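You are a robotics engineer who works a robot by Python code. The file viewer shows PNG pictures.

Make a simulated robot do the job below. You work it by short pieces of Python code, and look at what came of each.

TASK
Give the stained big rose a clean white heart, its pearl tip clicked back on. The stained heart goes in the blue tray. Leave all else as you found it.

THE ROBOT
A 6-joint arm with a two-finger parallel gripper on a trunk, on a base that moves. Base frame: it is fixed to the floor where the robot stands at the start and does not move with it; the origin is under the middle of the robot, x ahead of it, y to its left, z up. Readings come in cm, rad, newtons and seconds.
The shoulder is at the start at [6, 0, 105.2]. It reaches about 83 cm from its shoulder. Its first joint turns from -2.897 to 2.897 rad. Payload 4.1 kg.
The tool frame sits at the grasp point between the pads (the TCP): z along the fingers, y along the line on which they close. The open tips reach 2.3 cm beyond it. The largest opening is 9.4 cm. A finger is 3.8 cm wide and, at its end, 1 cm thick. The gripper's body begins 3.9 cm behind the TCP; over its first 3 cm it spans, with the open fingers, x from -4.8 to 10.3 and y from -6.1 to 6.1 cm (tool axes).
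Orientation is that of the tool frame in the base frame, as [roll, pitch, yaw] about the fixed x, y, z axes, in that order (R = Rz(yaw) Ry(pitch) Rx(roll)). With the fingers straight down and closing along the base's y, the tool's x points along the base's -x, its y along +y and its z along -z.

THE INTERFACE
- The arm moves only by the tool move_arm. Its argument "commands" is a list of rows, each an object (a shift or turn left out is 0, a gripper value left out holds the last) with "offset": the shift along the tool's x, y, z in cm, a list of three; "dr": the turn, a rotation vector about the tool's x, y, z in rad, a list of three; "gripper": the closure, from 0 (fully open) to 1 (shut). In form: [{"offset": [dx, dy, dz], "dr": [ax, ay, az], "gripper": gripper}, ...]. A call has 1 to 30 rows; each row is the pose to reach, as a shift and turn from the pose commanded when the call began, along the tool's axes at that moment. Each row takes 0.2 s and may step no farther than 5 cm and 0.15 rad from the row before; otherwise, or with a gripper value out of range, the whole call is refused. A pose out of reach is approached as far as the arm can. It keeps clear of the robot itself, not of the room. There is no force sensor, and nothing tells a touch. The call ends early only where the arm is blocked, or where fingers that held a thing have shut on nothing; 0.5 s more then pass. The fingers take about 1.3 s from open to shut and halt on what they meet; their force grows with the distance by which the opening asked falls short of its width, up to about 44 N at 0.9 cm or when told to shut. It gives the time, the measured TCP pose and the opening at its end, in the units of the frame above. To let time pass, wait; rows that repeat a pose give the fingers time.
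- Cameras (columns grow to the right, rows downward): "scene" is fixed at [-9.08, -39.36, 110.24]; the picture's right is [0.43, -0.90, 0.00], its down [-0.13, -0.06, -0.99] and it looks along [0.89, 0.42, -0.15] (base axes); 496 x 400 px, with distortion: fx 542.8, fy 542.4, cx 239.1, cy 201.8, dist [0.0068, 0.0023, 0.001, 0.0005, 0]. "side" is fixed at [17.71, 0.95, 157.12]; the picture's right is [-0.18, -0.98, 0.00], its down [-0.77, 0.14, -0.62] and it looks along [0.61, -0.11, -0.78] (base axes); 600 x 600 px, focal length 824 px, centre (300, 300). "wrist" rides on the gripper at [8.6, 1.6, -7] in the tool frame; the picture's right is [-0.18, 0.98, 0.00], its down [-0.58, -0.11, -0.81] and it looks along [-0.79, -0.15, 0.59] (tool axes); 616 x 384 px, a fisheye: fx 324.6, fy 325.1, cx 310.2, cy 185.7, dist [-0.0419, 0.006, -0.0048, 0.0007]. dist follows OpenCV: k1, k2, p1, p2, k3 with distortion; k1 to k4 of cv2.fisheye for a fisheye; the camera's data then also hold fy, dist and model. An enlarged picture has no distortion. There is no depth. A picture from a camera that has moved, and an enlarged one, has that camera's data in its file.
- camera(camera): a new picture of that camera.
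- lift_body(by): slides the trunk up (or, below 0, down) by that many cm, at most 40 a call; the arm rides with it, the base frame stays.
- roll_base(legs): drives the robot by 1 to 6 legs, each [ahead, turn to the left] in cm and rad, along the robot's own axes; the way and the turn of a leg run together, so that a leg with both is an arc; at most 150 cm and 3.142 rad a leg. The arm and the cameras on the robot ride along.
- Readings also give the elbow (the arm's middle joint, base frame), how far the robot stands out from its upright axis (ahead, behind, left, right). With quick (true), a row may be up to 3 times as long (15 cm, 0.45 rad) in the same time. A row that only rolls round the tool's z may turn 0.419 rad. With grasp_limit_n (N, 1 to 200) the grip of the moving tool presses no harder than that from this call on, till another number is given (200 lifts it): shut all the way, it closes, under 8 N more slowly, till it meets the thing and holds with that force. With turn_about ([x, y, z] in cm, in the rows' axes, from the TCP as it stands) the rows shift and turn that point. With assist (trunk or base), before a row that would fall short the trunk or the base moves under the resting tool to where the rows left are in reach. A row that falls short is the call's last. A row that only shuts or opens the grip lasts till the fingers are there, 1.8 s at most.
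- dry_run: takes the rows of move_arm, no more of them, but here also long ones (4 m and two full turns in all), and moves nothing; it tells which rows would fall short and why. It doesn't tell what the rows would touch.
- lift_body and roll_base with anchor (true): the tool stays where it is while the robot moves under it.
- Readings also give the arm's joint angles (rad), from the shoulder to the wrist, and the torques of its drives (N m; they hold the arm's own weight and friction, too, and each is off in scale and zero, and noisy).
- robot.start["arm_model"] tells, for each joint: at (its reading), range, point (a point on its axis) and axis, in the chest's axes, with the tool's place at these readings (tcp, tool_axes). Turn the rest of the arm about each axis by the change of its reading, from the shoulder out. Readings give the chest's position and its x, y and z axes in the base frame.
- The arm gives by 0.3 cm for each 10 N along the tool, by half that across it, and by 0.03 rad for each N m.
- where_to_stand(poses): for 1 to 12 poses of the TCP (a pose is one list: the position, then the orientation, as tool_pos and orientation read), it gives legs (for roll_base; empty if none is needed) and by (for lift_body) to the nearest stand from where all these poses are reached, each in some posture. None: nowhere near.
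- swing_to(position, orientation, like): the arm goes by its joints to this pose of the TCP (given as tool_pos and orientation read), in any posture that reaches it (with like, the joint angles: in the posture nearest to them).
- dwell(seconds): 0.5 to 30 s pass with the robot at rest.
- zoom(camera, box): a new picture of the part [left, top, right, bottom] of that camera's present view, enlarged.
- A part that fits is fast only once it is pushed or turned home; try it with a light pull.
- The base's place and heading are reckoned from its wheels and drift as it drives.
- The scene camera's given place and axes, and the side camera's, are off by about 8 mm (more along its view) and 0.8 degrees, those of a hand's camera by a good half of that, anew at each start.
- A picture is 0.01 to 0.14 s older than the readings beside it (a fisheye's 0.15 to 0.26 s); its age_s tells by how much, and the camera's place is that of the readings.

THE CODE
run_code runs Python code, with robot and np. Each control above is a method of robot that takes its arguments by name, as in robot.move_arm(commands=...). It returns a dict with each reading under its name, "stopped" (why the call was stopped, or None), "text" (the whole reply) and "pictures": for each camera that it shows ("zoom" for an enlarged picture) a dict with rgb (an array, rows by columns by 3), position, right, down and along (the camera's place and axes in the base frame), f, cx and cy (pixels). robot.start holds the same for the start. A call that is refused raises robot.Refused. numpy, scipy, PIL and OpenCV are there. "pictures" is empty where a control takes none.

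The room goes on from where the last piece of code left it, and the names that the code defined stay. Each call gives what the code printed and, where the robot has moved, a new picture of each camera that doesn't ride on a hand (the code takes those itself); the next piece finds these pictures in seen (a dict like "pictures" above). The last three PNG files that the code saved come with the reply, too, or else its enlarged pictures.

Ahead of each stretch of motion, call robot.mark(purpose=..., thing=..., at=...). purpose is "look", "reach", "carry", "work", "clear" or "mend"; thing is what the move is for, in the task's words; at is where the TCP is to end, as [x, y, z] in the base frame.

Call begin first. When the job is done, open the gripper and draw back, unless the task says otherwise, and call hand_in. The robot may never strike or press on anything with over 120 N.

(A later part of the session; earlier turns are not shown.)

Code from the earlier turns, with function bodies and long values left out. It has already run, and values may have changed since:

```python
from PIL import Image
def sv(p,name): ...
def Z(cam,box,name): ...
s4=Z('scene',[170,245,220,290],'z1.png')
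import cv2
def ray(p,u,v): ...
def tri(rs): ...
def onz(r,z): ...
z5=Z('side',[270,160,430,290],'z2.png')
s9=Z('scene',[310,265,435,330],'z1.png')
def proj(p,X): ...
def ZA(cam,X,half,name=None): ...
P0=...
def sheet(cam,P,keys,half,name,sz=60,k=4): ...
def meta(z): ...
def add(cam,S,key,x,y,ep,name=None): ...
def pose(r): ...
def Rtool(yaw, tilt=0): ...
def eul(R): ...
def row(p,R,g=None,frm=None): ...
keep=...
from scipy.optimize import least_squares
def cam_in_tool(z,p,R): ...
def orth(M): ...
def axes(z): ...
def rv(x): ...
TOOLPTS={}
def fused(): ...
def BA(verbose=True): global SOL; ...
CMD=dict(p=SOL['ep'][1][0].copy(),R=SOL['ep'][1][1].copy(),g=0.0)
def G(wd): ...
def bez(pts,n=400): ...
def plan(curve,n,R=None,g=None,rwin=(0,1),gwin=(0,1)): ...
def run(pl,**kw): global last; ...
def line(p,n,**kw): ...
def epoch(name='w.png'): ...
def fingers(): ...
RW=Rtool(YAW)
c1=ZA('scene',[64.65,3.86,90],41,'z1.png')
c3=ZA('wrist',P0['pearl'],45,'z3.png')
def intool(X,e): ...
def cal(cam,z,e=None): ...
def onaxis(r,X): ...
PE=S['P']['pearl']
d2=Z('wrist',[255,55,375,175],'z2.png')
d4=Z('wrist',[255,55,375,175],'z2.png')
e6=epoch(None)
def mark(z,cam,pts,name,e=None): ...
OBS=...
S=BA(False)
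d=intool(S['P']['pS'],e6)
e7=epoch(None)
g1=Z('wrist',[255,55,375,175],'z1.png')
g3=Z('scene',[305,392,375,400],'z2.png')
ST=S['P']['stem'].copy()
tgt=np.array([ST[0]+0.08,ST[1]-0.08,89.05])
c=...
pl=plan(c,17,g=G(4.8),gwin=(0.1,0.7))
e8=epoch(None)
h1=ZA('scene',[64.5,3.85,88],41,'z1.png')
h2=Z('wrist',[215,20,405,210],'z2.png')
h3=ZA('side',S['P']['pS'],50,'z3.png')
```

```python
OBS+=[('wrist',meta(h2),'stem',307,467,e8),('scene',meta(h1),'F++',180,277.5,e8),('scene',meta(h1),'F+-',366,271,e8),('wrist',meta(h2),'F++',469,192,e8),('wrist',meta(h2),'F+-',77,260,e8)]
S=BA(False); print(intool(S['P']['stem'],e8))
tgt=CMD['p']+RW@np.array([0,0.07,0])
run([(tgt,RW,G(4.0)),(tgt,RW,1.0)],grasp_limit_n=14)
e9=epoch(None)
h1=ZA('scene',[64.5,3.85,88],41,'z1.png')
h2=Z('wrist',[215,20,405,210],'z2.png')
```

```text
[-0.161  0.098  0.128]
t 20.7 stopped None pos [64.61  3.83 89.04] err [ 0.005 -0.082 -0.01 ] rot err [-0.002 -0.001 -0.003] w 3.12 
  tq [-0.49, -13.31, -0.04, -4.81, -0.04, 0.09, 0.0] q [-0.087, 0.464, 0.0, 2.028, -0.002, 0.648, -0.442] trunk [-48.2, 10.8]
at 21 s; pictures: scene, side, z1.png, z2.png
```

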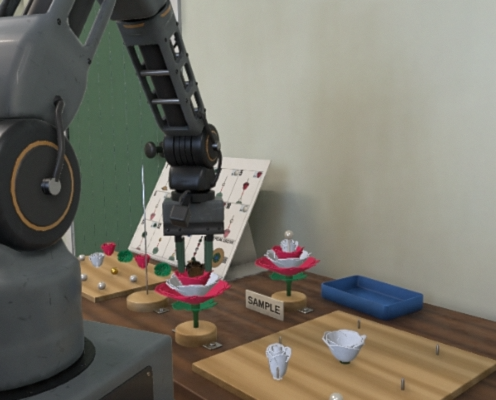

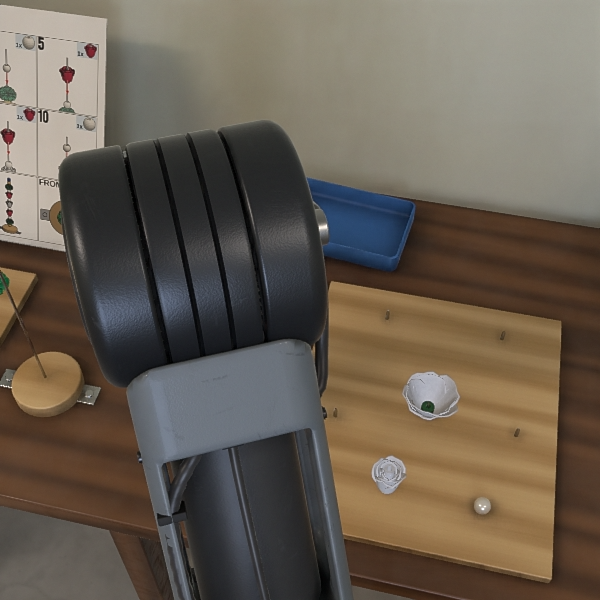

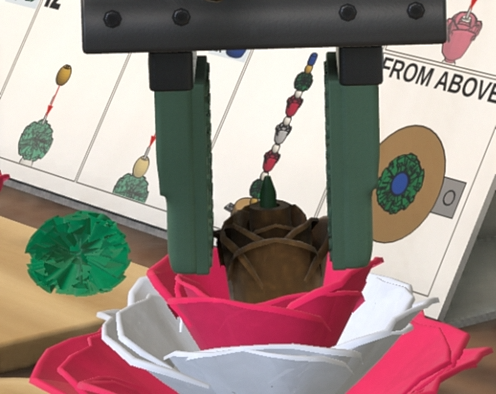

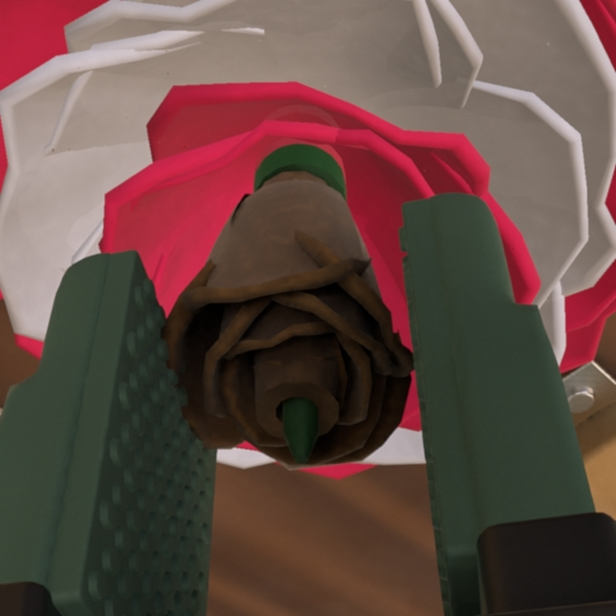

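```python
HEART_CMD=CMD['p'].copy()
robot.mark(purpose='work',thing='stained heart (slide it off the stem)',at=(CMD['p']+[0,0,7]).tolist())
run(line(CMD['p']+[0,0,7.0],10))
e10=epoch(None)
i1=ZA('scene',[64.5,3.85,90.5],41,'z1.png')
i2=Z('wrist',[215,20,405,210],'z2.png')
i3=ZA('scene',[64.5,3.85,85],45,'z3.png')
for uv,uv2 in [((190,108),(118,121)),((446,185),(543,216)),((300,229),(468,426))]:
    print(tri([ray(cal('scene',s9),*uv),ray(cal('side',z5),*uv2)]))
print(onz(ray(cal('scene',s9),47,143),78))
```

```text
t 23.0 stopped None pos [64.69  3.92 96.01] err [ 0.085  0.008 -0.04 ] rot err [-0.002 -0.001 -0.003] w 3.12 
  tq [-0.87, -12.36, 0.06, -5.93, -0.11, 0.08, 0.0] q [-0.091, 0.318, 0.0, 1.991, -0.002, 0.833, -0.438] trunk [-48.2, 10.8]
(array([102.082, -13.915,  77.915]), [0.01196721195625298, 0.011967211956253599])
(array([ 94.297, -28.053,  77.893]), [0.11833974949202354, 0.11833974949201534])
(array([ 85.   , -22.933,  77.91 ]), [0.00654935247899653, 0.0065493524789906835])
[92.678 -8.91  78.   ]
at 23 s; pictures: scene, side, z1.png, z2.png, z3.png
```

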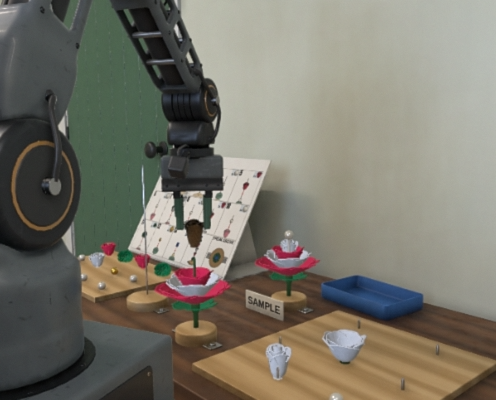

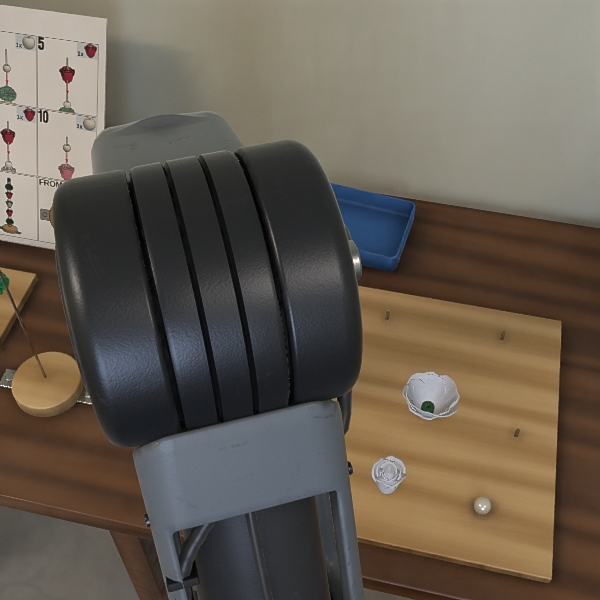

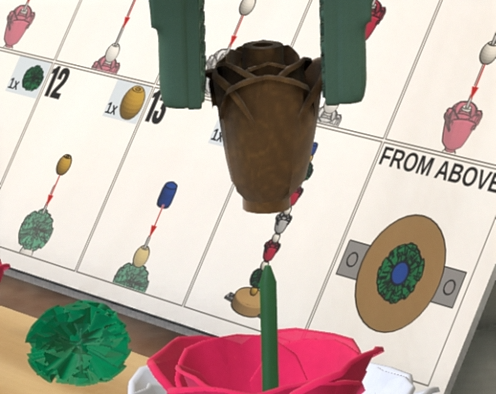

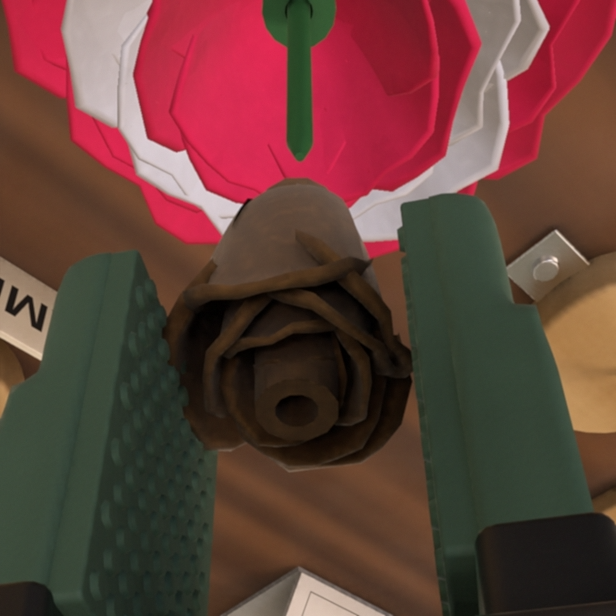

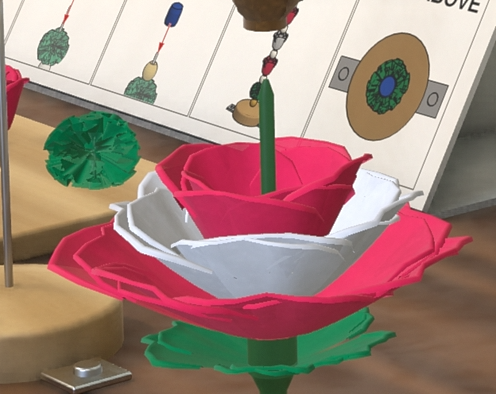

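```python
OBS+=[('wrist',meta(i2),'stem',300,157,e10),('scene',meta(i1),'F++',201,108,e10),('scene',meta(i1),'F+-',325,104,e10)]
az=-0.31; tl=0.38
RT=rv(np.array([-np.sin(az),np.cos(az),0])*-tl)@Rtool(-0.05)
base=np.array([92.3,-21.4,75.7]); tgt=base-5.52*RT[:,2]
pl=plan(bez([CMD['p'],[70,-12,98],tgt+[-4,0,16],tgt+[-0.8,0.2,7],tgt]),17,R=RT,rwin=(0.05,0.8))
print(np.array([np.r_[q[0],q[0]+5.52*q[1][:,2]] for q in pl]))
dr=robot.dry_run(commands=[row(*q) for q in pl])['text']; print(dr)
assert 'every row' in dr
robot.mark(purpose='carry',thing='stained heart (into the blue tray)',at=tgt.tolist())
run(pl)
j1=ZA('scene',base+[0,0,3],60,'z1.png')
j2=Z('wrist',[170,0,450,220],'z2.png')
```

```text
[[ 64.751   3.492  96.101  64.751   3.492  90.581]
 [ 65.198   2.312  96.237  65.198   2.312  90.717]
 [ 65.992   0.506  96.423  66.084   0.503  90.903]
 [ 67.188  -1.777  96.609  67.443  -1.79   91.095]
 [ 68.824  -4.38   96.735  69.272  -4.415  91.234]
 [ 70.902  -7.146  96.73   71.564  -7.219  91.251]
 [ 73.38   -9.931  96.514  74.27  -10.057  91.068]
 [ 76.173 -12.601  96.001  77.294 -12.798  90.599]
 [ 79.154 -15.033  95.097  80.502 -15.318  89.752]
 [ 82.144 -17.111  93.715  83.707 -17.498  88.435]
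 [ 84.907 -18.727  91.802  86.666 -19.225  86.594]
 [ 87.167 -19.809  89.427  89.098 -20.42   84.292]
 [ 88.735 -20.395  86.853  90.685 -21.019  81.726]
 [ 89.647 -20.642  84.45   91.597 -21.266  79.324]
 [ 90.101 -20.729  82.524  92.05  -21.353  77.398]
 [ 90.296 -20.763  81.27   92.246 -21.388  76.144]
 [ 90.35  -20.775  80.826  92.3   -21.4    75.7  ]]
every row is in reach
t 26.7 stopped None pos [ 90.18 -20.6   80.78] err [-0.17   0.175 -0.046] rot err [ 0.002 -0.    -0.001] w 3.12 
  tq [-0.72, -23.13, 0.08, -7.03, -0.05, -0.42, -0.05] q [0.307, 1.309, 0.0, 0.749, -0.002, 0.703, -0.251] trunk [-48.2, 10.8]
at 27 s; pictures: scene, side, z1.png, z2.png
```

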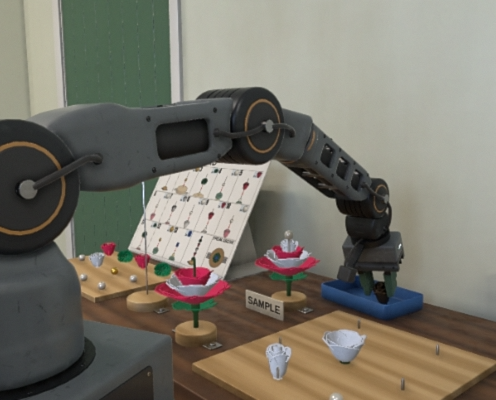

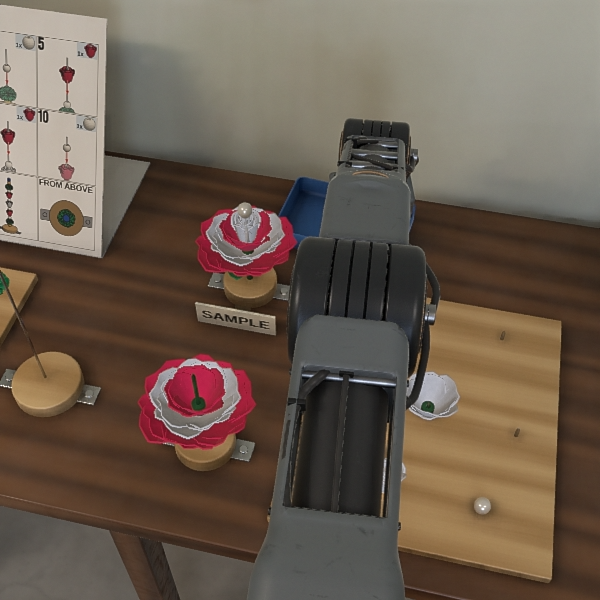

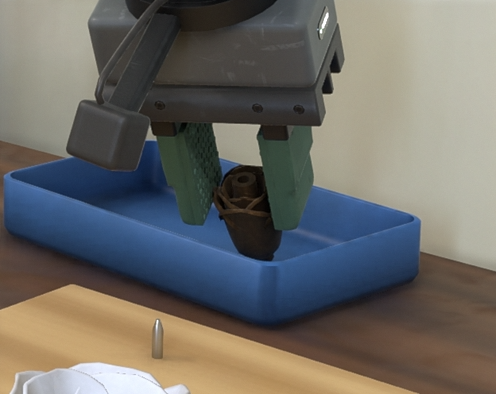

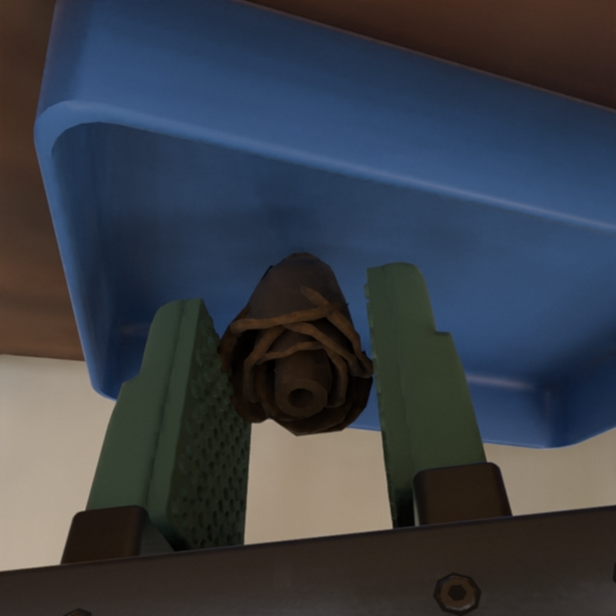

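```python
robot.mark(purpose='clear',thing='stained heart (left in the blue tray)',at=CMD['p'].tolist())
run([(CMD['p'],CMD['R'],G(4.9))])
S=BA(False); HE=S['P']['heart'].copy(); print(HE,S['P']['btop'])
tgt=HE+[0.13,0.0,1.02+0.12]
a=CMD['p']-3*CMD['R'][:,2]
c=np.vstack([bez([CMD['p'],a],20),bez([a,a-10*CMD['R'][:,2],tgt+[0,0,15],tgt+[0,0,3]]),bez([tgt+[0,0,3],tgt],30)])
pl=plan(c,18,R=RW,rwin=(0.15,0.8))
print(np.array([q[0] for q in pl]))
dr=robot.dry_run(commands=[row(*q) for q in pl])['text']; print(dr)
assert 'every row' in dr
robot.mark(purpose='reach',thing='clean white heart',at=tgt.tolist())
run(pl)
e11=epoch(None)
k1=ZA('scene',HE+[0,0,-1.5],41,'z1.png')
k2=Z('wrist',[215,20,405,210],'z2.png')
k3=ZA('scene',[92,-20,77],55,'z3.png')
```

```text
t 27.7 stopped None pos [ 90.18 -20.6   80.78] err [-0.17   0.175 -0.046] rot err [ 0.002 -0.    -0.001] w 4.9 
  tq [-0.56, -22.52, 0.02, -7.28, -0.09, -0.41, -0.04] q [0.307, 1.309, 0.0, 0.749, -0.002, 0.703, -0.251] trunk [-48.2, 10.8]
[ 55.036 -14.37   80.664] [64.623  3.93  88.026]
[[ 90.202 -20.728  81.216]
 [ 89.78  -20.593  82.324]
 [ 89.1   -20.379  84.054]
 [ 87.687 -20.037  86.016]
 [ 85.431 -19.573  87.827]
 [ 82.543 -19.025  89.37 ]
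 [ 79.207 -18.42   90.614]
 [ 75.571 -17.78   91.537]
 [ 71.767 -17.126  92.113]
 [ 67.924 -16.475  92.303]
 [ 64.18  -15.85   92.046]
 [ 60.708 -15.275  91.248]
 [ 57.779 -14.795  89.782]
 [ 55.846 -14.481  87.627]
 [ 55.183 -14.373  85.289]
 [ 55.166 -14.37   83.418]
 [ 55.166 -14.37   82.224]
 [ 55.166 -14.37   81.804]]
every row is in reach
t 31.7 stopped None pos [ 55.02 -14.57  81.81] err [-0.146 -0.2    0.006] rot err [ 0.003 -0.    -0.002] w 4.9 
  tq [-1.06, -12.86, 0.06, -3.2, -0.16, 0.09, -0.03] q [0.452, 0.548, 0.0, 2.248, 0.007, 0.347, -0.988] trunk [-48.2, 10.8]
at 32 s; pictures: scene, side, z1.png, z2.png, z3.png
```

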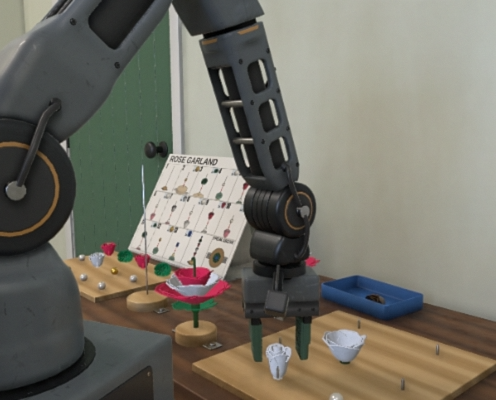

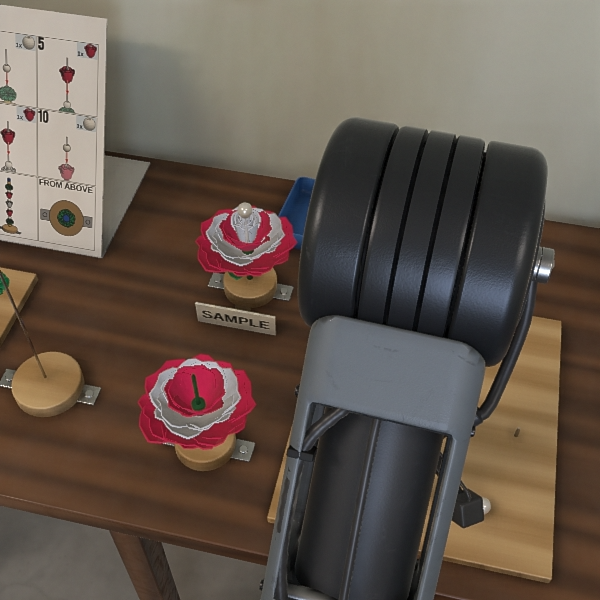

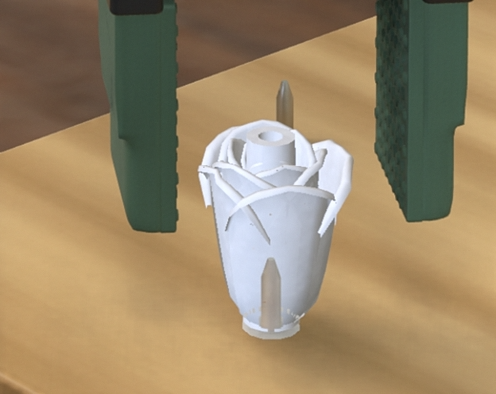

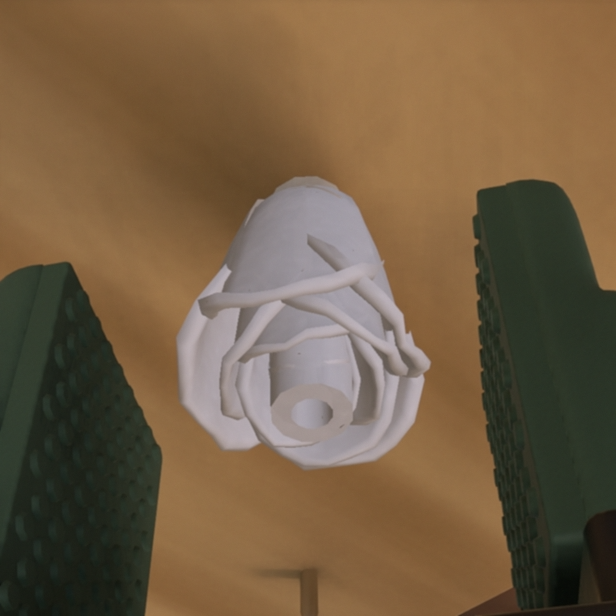

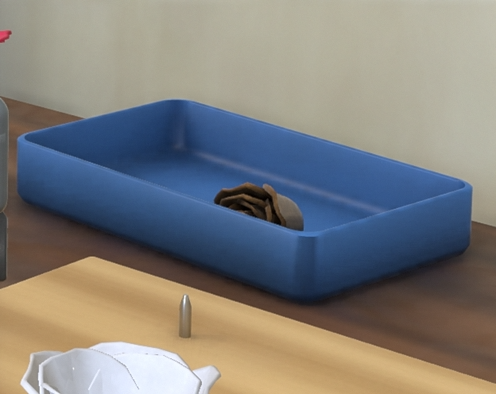

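```python
OBS+=[('wrist',meta(k2),'heart',312,413,e11),('scene',meta(k1),'F++',175,232.5,e11),('scene',meta(k1),'F+-',407,222,e11),('wrist',meta(k2),'F++',476,191,e11),('wrist',meta(k2),'F+-',70,261,e11)]
S=BA(False); d=intool(S['P']['heart'],e11); print(d)
assert np.hypot(d[0],d[1])<0.4
tgt=CMD['p']+RW@np.array([d[0]*0.5,d[1],d[2]-1.02])
run([(tgt,RW,G(4.4)),(tgt,RW,1.0)],grasp_limit_n=14)
e12=epoch(None)
k1=ZA('scene',HE+[0,0,-1.5],41,'z1.png')
k2=Z('wrist',[215,20,405,210],'z2.png')
```

```text
[-0.173  0.16   1.065]
t 33.6 stopped None pos [ 55.05 -14.41  81.74] err [-0.109 -0.221 -0.02 ] rot err [ 0.002 -0.001  0.004] w 3.1 
  tq [-0.17, -12.34, -0.11, -2.91, 0.01, 0.05, -0.01] q [0.445, 0.545, 0.0, 2.251, 0.005, 0.346, -0.986] trunk [-48.2, 10.8]
at 34 s; pictures: scene, side, z1.png, z2.png
```

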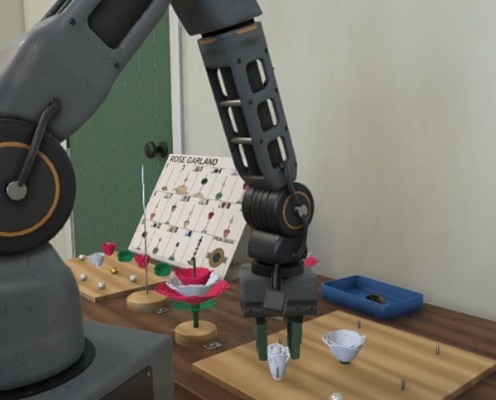

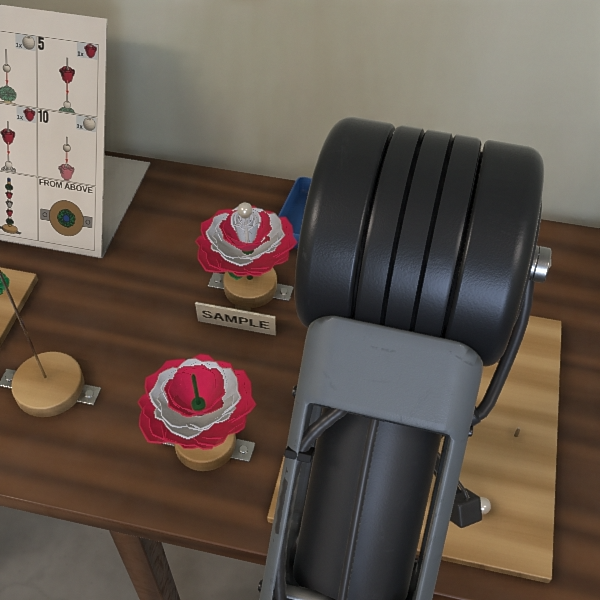

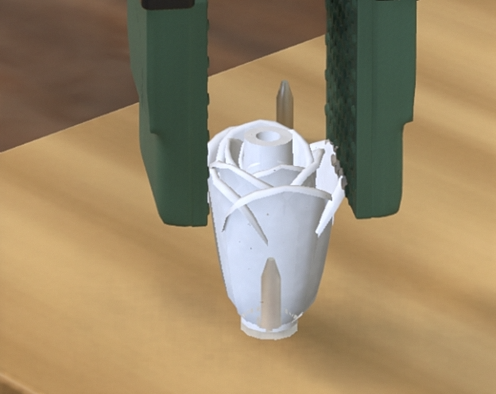

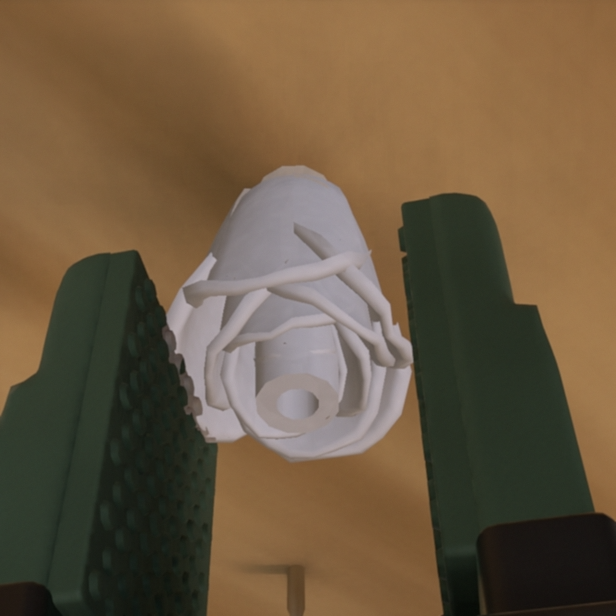

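```python
tgt=HEART_CMD+[0.05,0.03,5.9]
a=CMD['p']+[0,0,3]
c=np.vstack([bez([CMD['p'],a],20),bez([a,a+[0,0,16],tgt+[0,0,7],tgt+[0,0,0.8]]),bez([tgt+[0,0,0.8],tgt],10)])
pl=plan(c,17)
print(np.array([q[0] for q in pl]))
robot.mark(purpose='carry',thing='clean white heart (onto the stem of the big rose)',at=HEART_CMD.tolist())
run(pl)
e13=epoch(None)
l1=ZA('scene',[64.5,3.85,90.5],41,'z1.png')
l2=Z('wrist',[215,20,405,210],'z2.png')
l3=Z('wrist',[265,20,345,100],'z3.png')
```

```text
[[ 55.159 -14.189  82.102]
 [ 55.159 -14.189  83.073]
 [ 55.159 -14.189  84.588]
 [ 55.201 -14.109  86.562]
 [ 55.394 -13.74   88.876]
 [ 55.816 -12.934  91.358]
 [ 56.519 -11.593  93.773]
 [ 57.493  -9.732  95.882]
 [ 58.67   -7.485  97.517]
 [ 59.955  -5.031  98.611]
 [ 61.254  -2.55   99.156]
 [ 62.48   -0.209  99.165]
 [ 63.541   1.816  98.638]
 [ 64.308   3.28   97.582]
 [ 64.632   3.899  96.26 ]
 [ 64.655   3.942  95.292]
 [ 64.655   3.942  94.95 ]]
t 37.5 stopped None pos [64.63  4.   94.89] err [-0.025  0.058 -0.06 ] rot err [0.001 0.    0.004] w 3.1 
  tq [-0.56, -12.11, 0.0, -5.58, 0.0, -0.02, -0.06] q [-0.091, 0.335, 0.0, 2.002, 0.003, 0.805, -0.447] trunk [-48.2, 10.8]
at 37 s; pictures: scene, side, z1.png, z2.png, z3.png
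```

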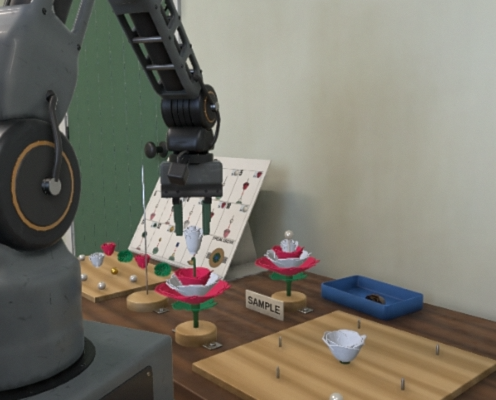

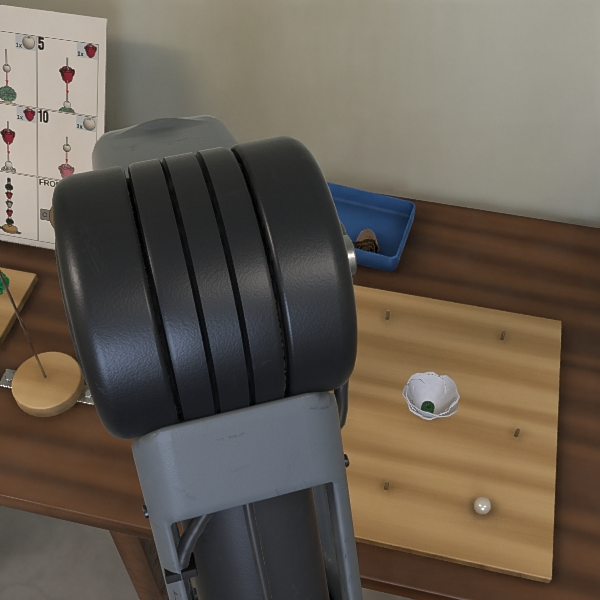

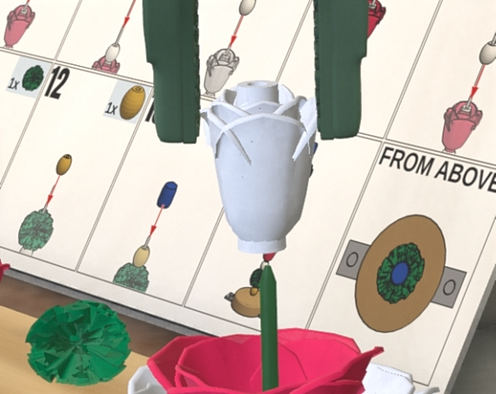

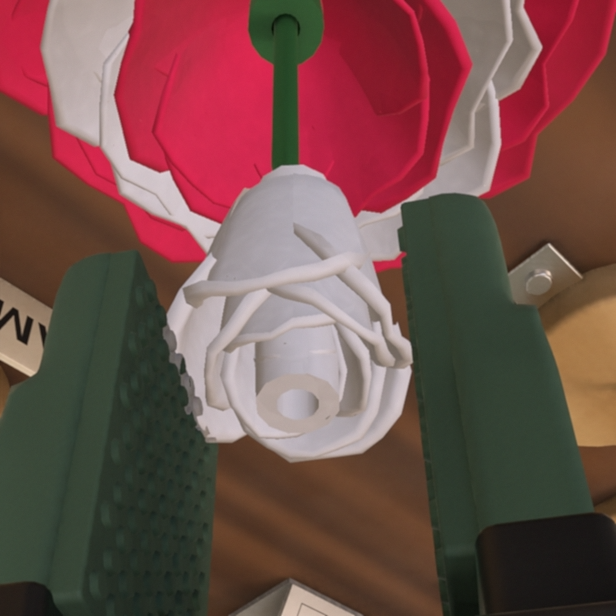

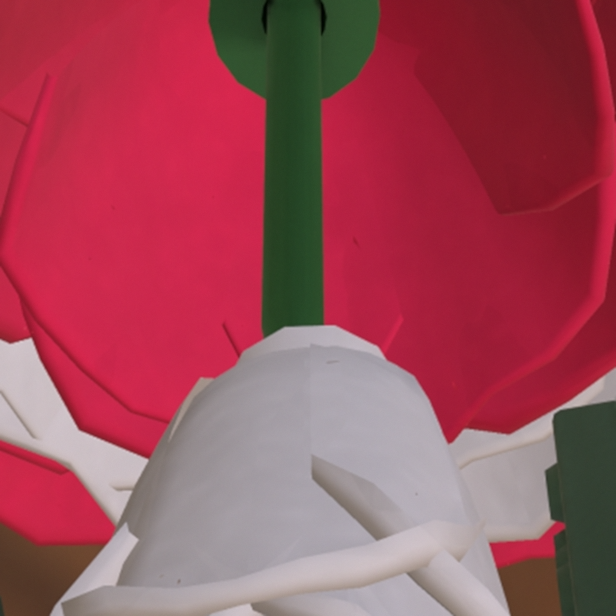

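```python
TOOLPTS['wt']=[0,0,1.05]; P0['hub']=[64.6,3.93,83.5]; P0['screw']=[66,9,75.5]
OBS+=[('wrist',meta(l2),'wt',297.5,403.5,e13),('scene',meta(l1),'wt',257,84.5,e13),('scene',meta(k1),'wt',267.5,136,e12),('scene',meta(l1),'F++',196,143,e13),('scene',meta(l1),'F+-',320,139,e13),
      ('scene',meta(k1),'F++',206,226,e12),('scene',meta(k1),'F+-',356,219,e12)]
S=BA(False)
print('top hole in tool',S['P']['wt'],'stem',intool(S['P']['stem'],e13),S['ep'][e13][0])
zb=S['P']['wt'][2]+4.5
cw=cal('wrist',l3)
E=np.array([onz(ray(cw,*uv),zb) for uv in [(241,353),(285,326),(333,325),(378,348)]]); print(E)
f=least_squares(lambda c:np.hypot(*(E[:,:2]-c).T)-0.63,[0,0]); print('foot',f.x,f.fun)
zh=intool(S['P']['btop']-[0,0,4.5],e13)[2]
print('hub',onz(ray(cw,295,17),zh), onz(ray(cal('wrist',l2),286,27),zh))
print('foot by scene',intool(onaxis(ray(cal('scene',l1),262,247),S['P']['stem']),e13))
print('vertical in tool',S['ep'][e13][1].T@[0,0,-1])
```

```text
top hole in tool [-0.047 -0.003  1.134] stem [ 0.005 -0.165  6.152] [64.581  4.072 94.989]
[[ 0.529 -0.442  5.634]
 [ 0.668 -0.099  5.634]
 [ 0.611  0.227  5.634]
 [ 0.381  0.501  5.634]]
foot [ 0.043 -0.036] [ 0.004 -0.002 -0.004  0.005]
hub [ 0.1   -0.176 11.474] [ 0.12  -0.177 11.474]
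foot by scene [ 0.004 -0.033  5.61 ]
vertical in tool [ 0.001 -0.001  1.   ]
at 37 s; pictures: none, as the robot has not moved
```

```python
a=CMD['p']+RW@np.array([0.03,-0.14,0.2]); 
pl=[(a,RW,None)]+[(a-[0,0,dz],RW,None) for dz in (0.2,0.5,0.9,1.3,1.6)]
run(pl)
l4=ZA('scene',[64.5,3.85,90.5],41,'z1.png')
l5=Z('wrist',[215,20,405,210],'z2.png')
```

```text
t 38.9 stopped None pos [64.61  3.81 93.04] err [-0.09   0.004 -0.11 ] rot err [0.004 0.004 0.005] w 3.1 
  tq [0.64, -12.8, 0.05, -5.78, -0.31, -0.29, -0.04] q [-0.084, 0.379, 0.0, 2.009, 0.007, 0.756, -0.457] trunk [-48.2, 10.8]
at 39 s; pictures: scene, side, z1.png, z2.png
```

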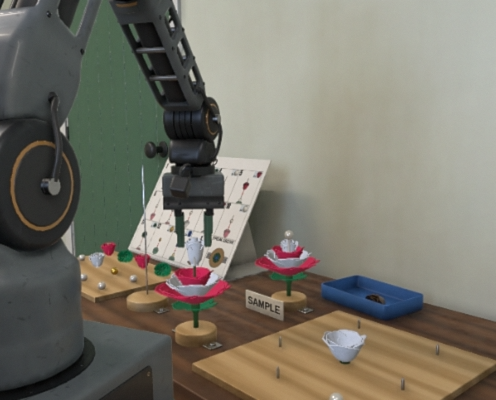

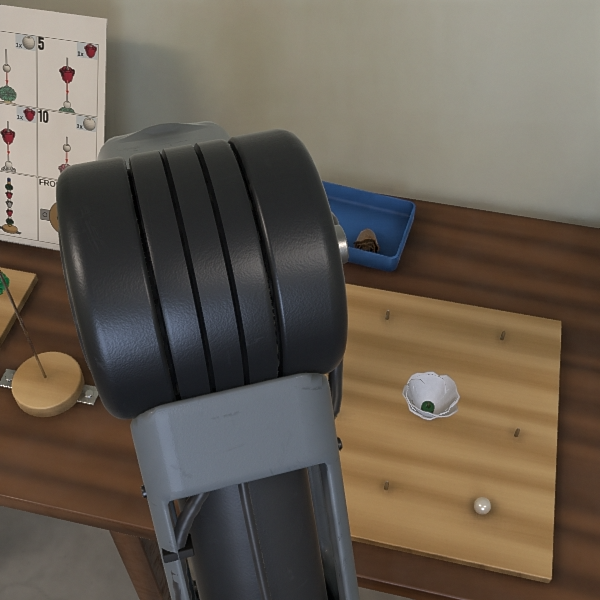

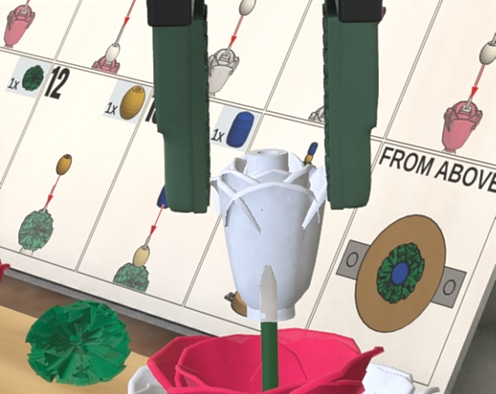

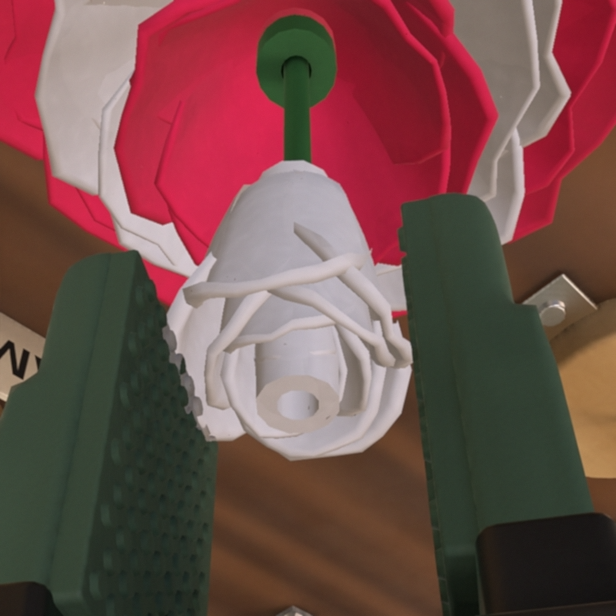

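```python
a=CMD['p']+RW@np.array([0.15,0.02,0.5]); tgt=a-[0,0,3.55]
run(plan(np.vstack([bez([CMD['p'],a],10),bez([a,tgt],40)]),8))
e14=epoch(None)
m1=ZA('scene',[64.5,3.85,88],41,'z1.png')
m2=Z('wrist',[215,20,405,210],'z2.png')
```

```text
t 40.8 stopped None pos [64.54  3.76 89.24] err [-0.021  0.013  0.14 ] rot err [ 0.002 -0.     0.003] w 3.1 
  tq [-0.39, -11.67, -0.24, -4.6, -0.02, 0.07, 0.02] q [-0.086, 0.463, 0.0, 2.03, 0.003, 0.649, -0.454] trunk [-48.2, 10.8]
at 41 s; pictures: scene, side, z1.png, z2.png
```

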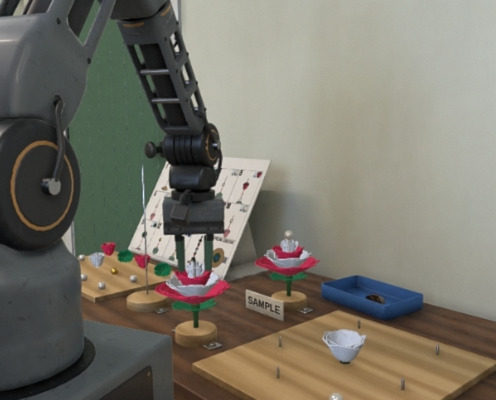

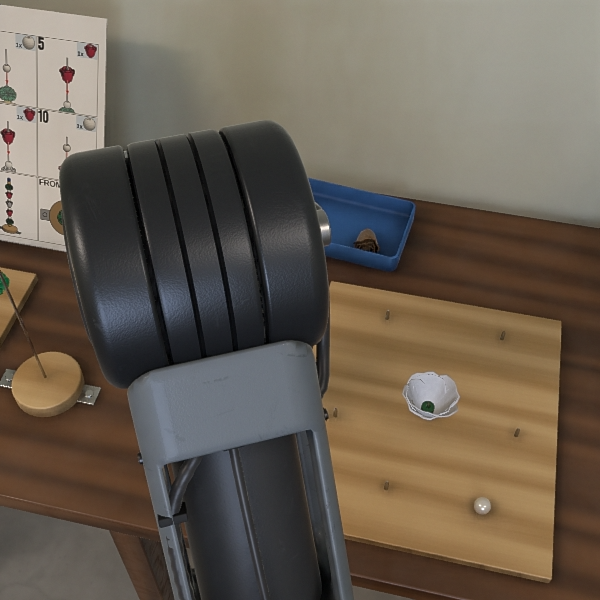

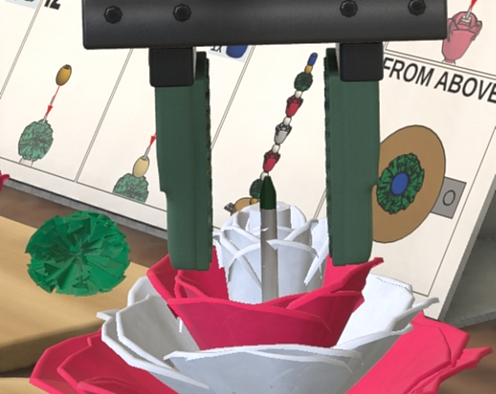

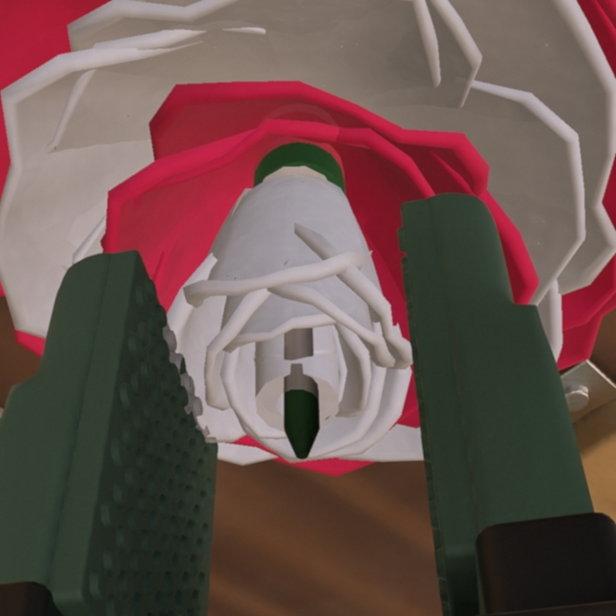

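```python
robot.mark(purpose='clear',thing='clean white heart (seated on the stem)',at=CMD['p'].tolist())
run([(CMD['p'],RW,G(4.6))])
tgt=S['P']['pS']+[0.09,0.18,0]; tgt[2]=78.93
robot.mark(purpose='reach',thing='pearl tip',at=tgt.tolist())
a=CMD['p']+[0,0,2.8]
c=np.vstack([bez([CMD['p'],a],20),bez([a,a+[0,0,7],tgt+[0,0,18],tgt+[0,0,2.2]]),bez([tgt+[0,0,2.2],tgt],30)])
pl=plan(c,17,g=G(3.0),gwin=(0.25,0.75))
print(np.array([q[0] for q in pl]))
run(pl)
e15=epoch(None)
n1=Z('wrist',[255,55,375,175],'z1.png')
n2=Z('scene',[295,394,385,400],'z2.png')
n3=ZA('side',[64.5,3.9,87],50,'z3.png')
```

```text
t 41.9 stopped None pos [64.34  3.75 89.  ] err [-0.221  0.003 -0.1  ] rot err [ 0.002 -0.     0.003] w 4.6 
  tq [-1.19, -14.12, 0.2, -4.73, -0.06, -0.01, 0.03] q [-0.087, 0.464, 0.0, 2.032, 0.003, 0.646, -0.452] trunk [-48.2, 10.8]
[[ 64.561   3.747  89.541]
 [ 64.561   3.747  90.79 ]
 [ 64.494   3.611  92.722]
 [ 63.71    2.023  94.472]
 [ 62.438  -0.551  95.404]
 [ 60.938  -3.588  95.739]
 [ 59.312  -6.879  95.582]
 [ 57.636 -10.273  94.958]
 [ 55.983 -13.619  93.861]
 [ 54.437 -16.749  92.273]
 [ 53.097 -19.462  90.194]
 [ 52.074 -21.533  87.702]
 [ 51.446 -22.805  85.035]
 [ 51.183 -23.338  82.567]
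 [ 51.144 -23.416  80.62 ]
 [ 51.144 -23.416  79.371]
 [ 51.144 -23.416  78.93 ]]
t 45.6 stopped None pos [ 51.2  -23.43  78.87] err [ 0.056 -0.014 -0.06 ] rot err [-0.001 -0.001  0.004] w 3.11 
  tq [-0.51, -14.4, -0.13, -2.64, -0.14, 0.05, -0.02] q [0.723, 0.663, 0.0, 2.169, -0.005, 0.307, -1.257] trunk [-48.2, 10.8]
at 46 s; pictures: scene, side, z1.png, z2.png, z3.png
```

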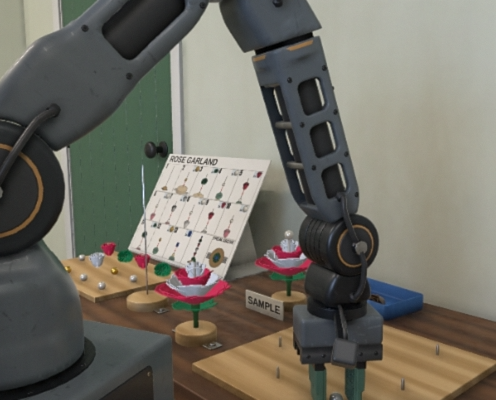

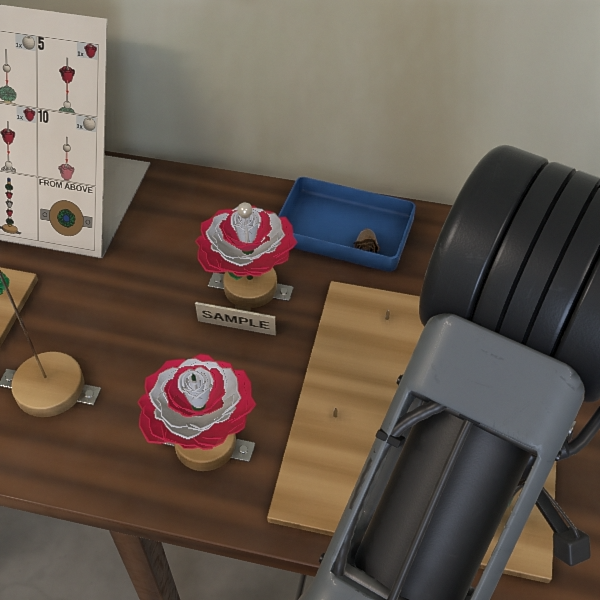

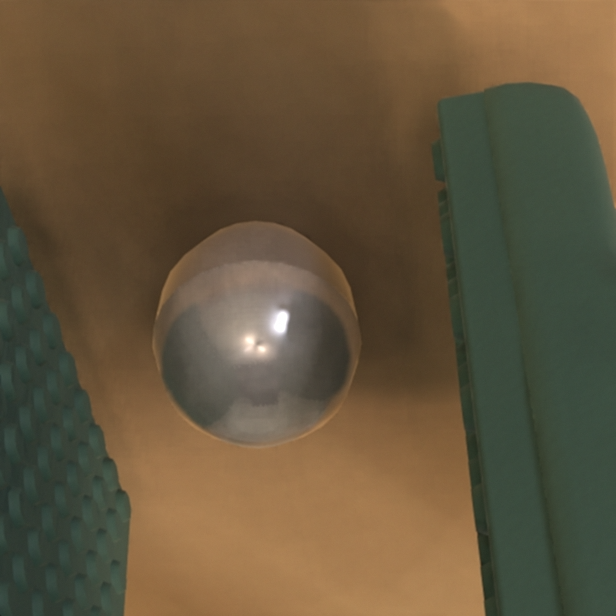

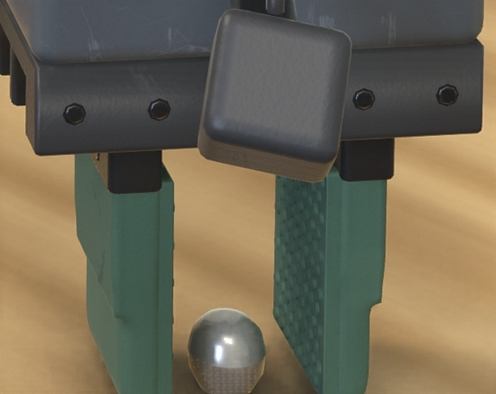

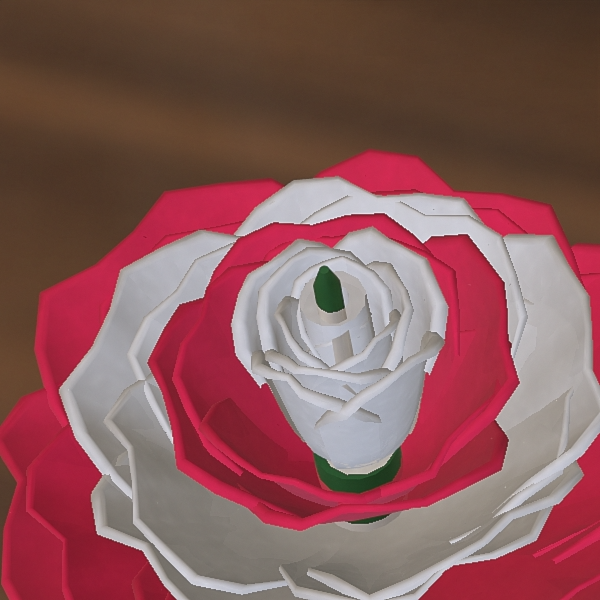

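```python
S=BA(False)
print(S['ep'][e15][0],S['ep'][e7][0])
X,rr=tri([ray(cal('wrist',n1,e15),257,334),ray(cal('scene',n2),227,351),ray(cal('side',h3),344.5,329.5)]); print(X,rr,intool(X,e15))
X,rr=tri([ray(cal('wrist',g1,e7),266,371),ray(cal('scene',g3),226,334)]); print(X,rr,intool(X,e7))
print(S['P']['pS'],meta(n1),meta(g1))
n4=Z('scene',[312,398,362,400],'z1.png')
```

```text
[ 51.203 -23.455  78.815] [ 51.22  -23.558  78.823]
[ 50.921 -23.585  77.005] [0.07431887877184923, 0.05468198215313205, 0.034713602324968056] [0.309 0.037 1.81 ]
[ 51.209 -23.562  77.011] [0.021419984083824017, 0.021419984083837485] [0.018 0.002 1.812]
[ 51.053 -23.594  76.769] {'position': array([ 43.05, -26.55,  85.8 ]), 'right': array([-0.348,  0.938, -0.002]), 'down': array([0.553, 0.207, 0.807]), 'along': array([ 0.757,  0.279, -0.591]), 'f': 1530.2, 'cx': 282.5, 'cy': 666.4, 'age_s': 0.205} {'position': array([ 43.06, -26.56,  85.8 ]), 'right': array([-0.342,  0.94 , -0.001]), 'down': array([0.552, 0.202, 0.809]), 'along': array([ 0.76 ,  0.276, -0.588]), 'f': 1530.2, 'cx': 282.5, 'cy': 666.4, 'age_s': 0.197}
at 46 s; pictures: z1.png
```

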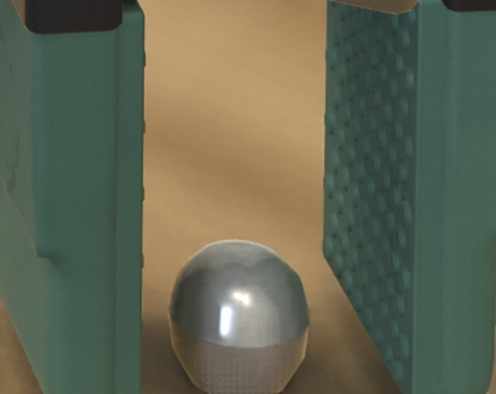

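```python
def crop(z,c,h,k=2,gain=1.0):
    im=Image.fromarray(z['rgb']).crop((c[0]-h,c[1]-h,c[0]+h,c[1]+h)).resize((2*h*k,2*h*k),Image.BICUBIC); return np.clip(np.array(im)*gain,0,255).astype(np.uint8)
Image.fromarray(np.hstack([crop(d4,(266,371),130,2,1.8),crop(n1,(257,334),130,2,1.5)])).save('z1.png')
Image.fromarray(np.hstack([crop(keep['bi'],(287,250),65,4),crop(h3,(345,330),65,4)])).save('z2.png')
n5=Z('scene',[318,399,358,400],'z3.png')
```

```text
at 46 s; pictures: z1.png, z2.png, z3.png
```

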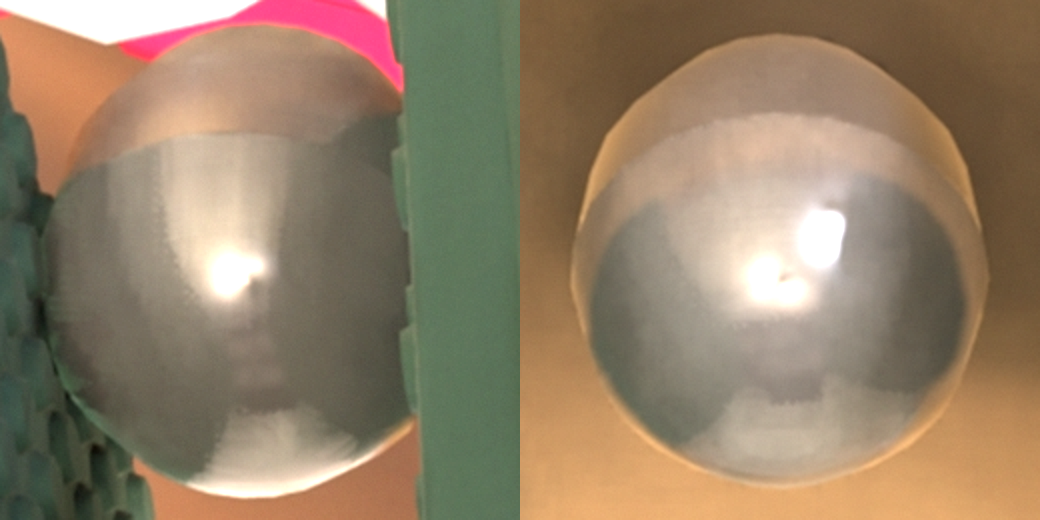

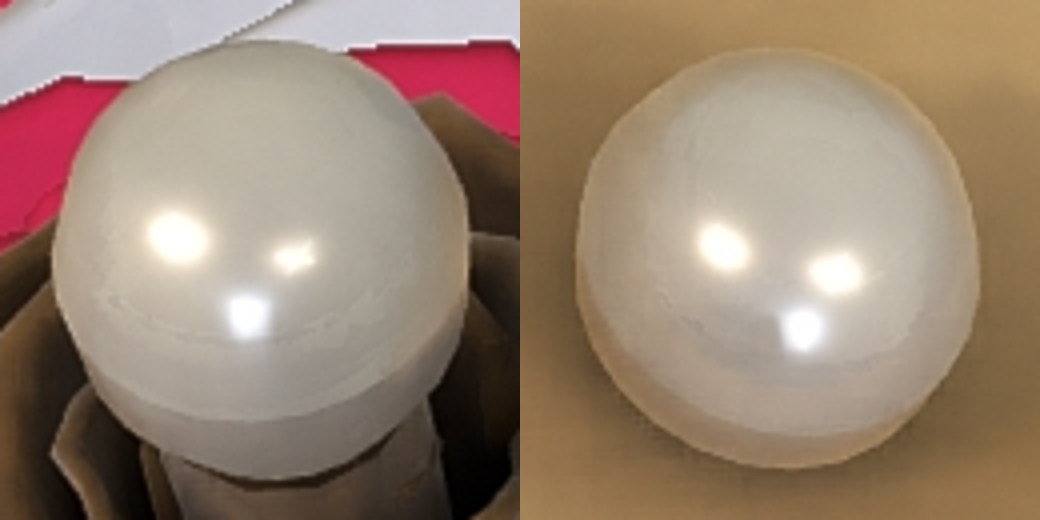

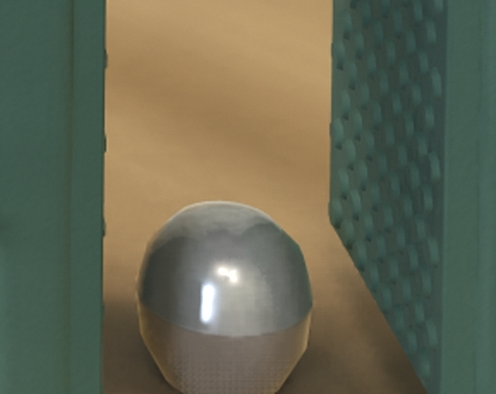

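```python
for nm,z,wpx,X in [('n5',n5,314-137,[50.95,-23.58,77]),('n2',n2,78,[50.95,-23.58,77]),('n4',n4,309-168,[50.95,-23.58,77]),('s4',s4,90,PE),('c1',c1,62,PE)]:
    c=cal('scene',z); d=np.array(X)-c['position']; print(nm,z['f'],wpx/z['f']*(d@c['along']))
for nm,z,wpx,X in [('bi',keep['bi'],(470-53)/4,PE),('h3',h3,(980-576)/4,[50.95,-23.58,77])]:
    c=cal('side',z); d=np.array(X)-c['position']; print(nm,z['f'],wpx/z['f']*(d@c['along']))
print(meta(d4)); print(meta(d2)); print(meta(c3))
n6=Z('wrist',[255,55,375,175],'z1.png')
Image.fromarray((0.5*n6['rgb']+0.5*g1['rgb']).astype(np.uint8)).save('z2.png')
n7=Z('scene',[305,392,375,400],'z3.png')
Image.fromarray(np.hstack([g3['rgb'],n7['rgb']])).save('z3.png')
```

```text
n5 6756.0 1.7180340173360245
n2 3000.6 1.7046476769571326
n4 5398.1 1.7128775617307361
s4 4757.0 1.6592266555415578
c1 3240.9 1.677731338090221
bi 4945.5 1.7148121513279178
h3 4945.5 1.7461055515456045
{'position': array([ 56.55,   0.85, 100.92]), 'right': array([-0.341,  0.94 ,  0.001]), 'down': array([0.556, 0.201, 0.807]), 'along': array([ 0.758,  0.275, -0.591]), 'f': 1530.2, 'cx': 282.5, 'cy': 666.4, 'age_s': 0.207}
{'position': array([56.54,  0.8 , 97.81]), 'right': array([-0.341,  0.94 ,  0.001]), 'down': array([0.556, 0.201, 0.806]), 'along': array([ 0.758,  0.276, -0.592]), 'f': 1530.2, 'cx': 282.5, 'cy': 666.4, 'age_s': 0.211}
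{'position': array([ 56.23,   0.85, 100.77]), 'right': array([-0.339,  0.941,  0.001]), 'down': array([0.556, 0.2  , 0.807]), 'along': array([ 0.759,  0.274, -0.59 ]), 'f': 1975.3, 'cx': 316.2, 'cy': 920.3, 'age_s': 0.199}
at 46 s; pictures: z1.png, z2.png, z3.png
```

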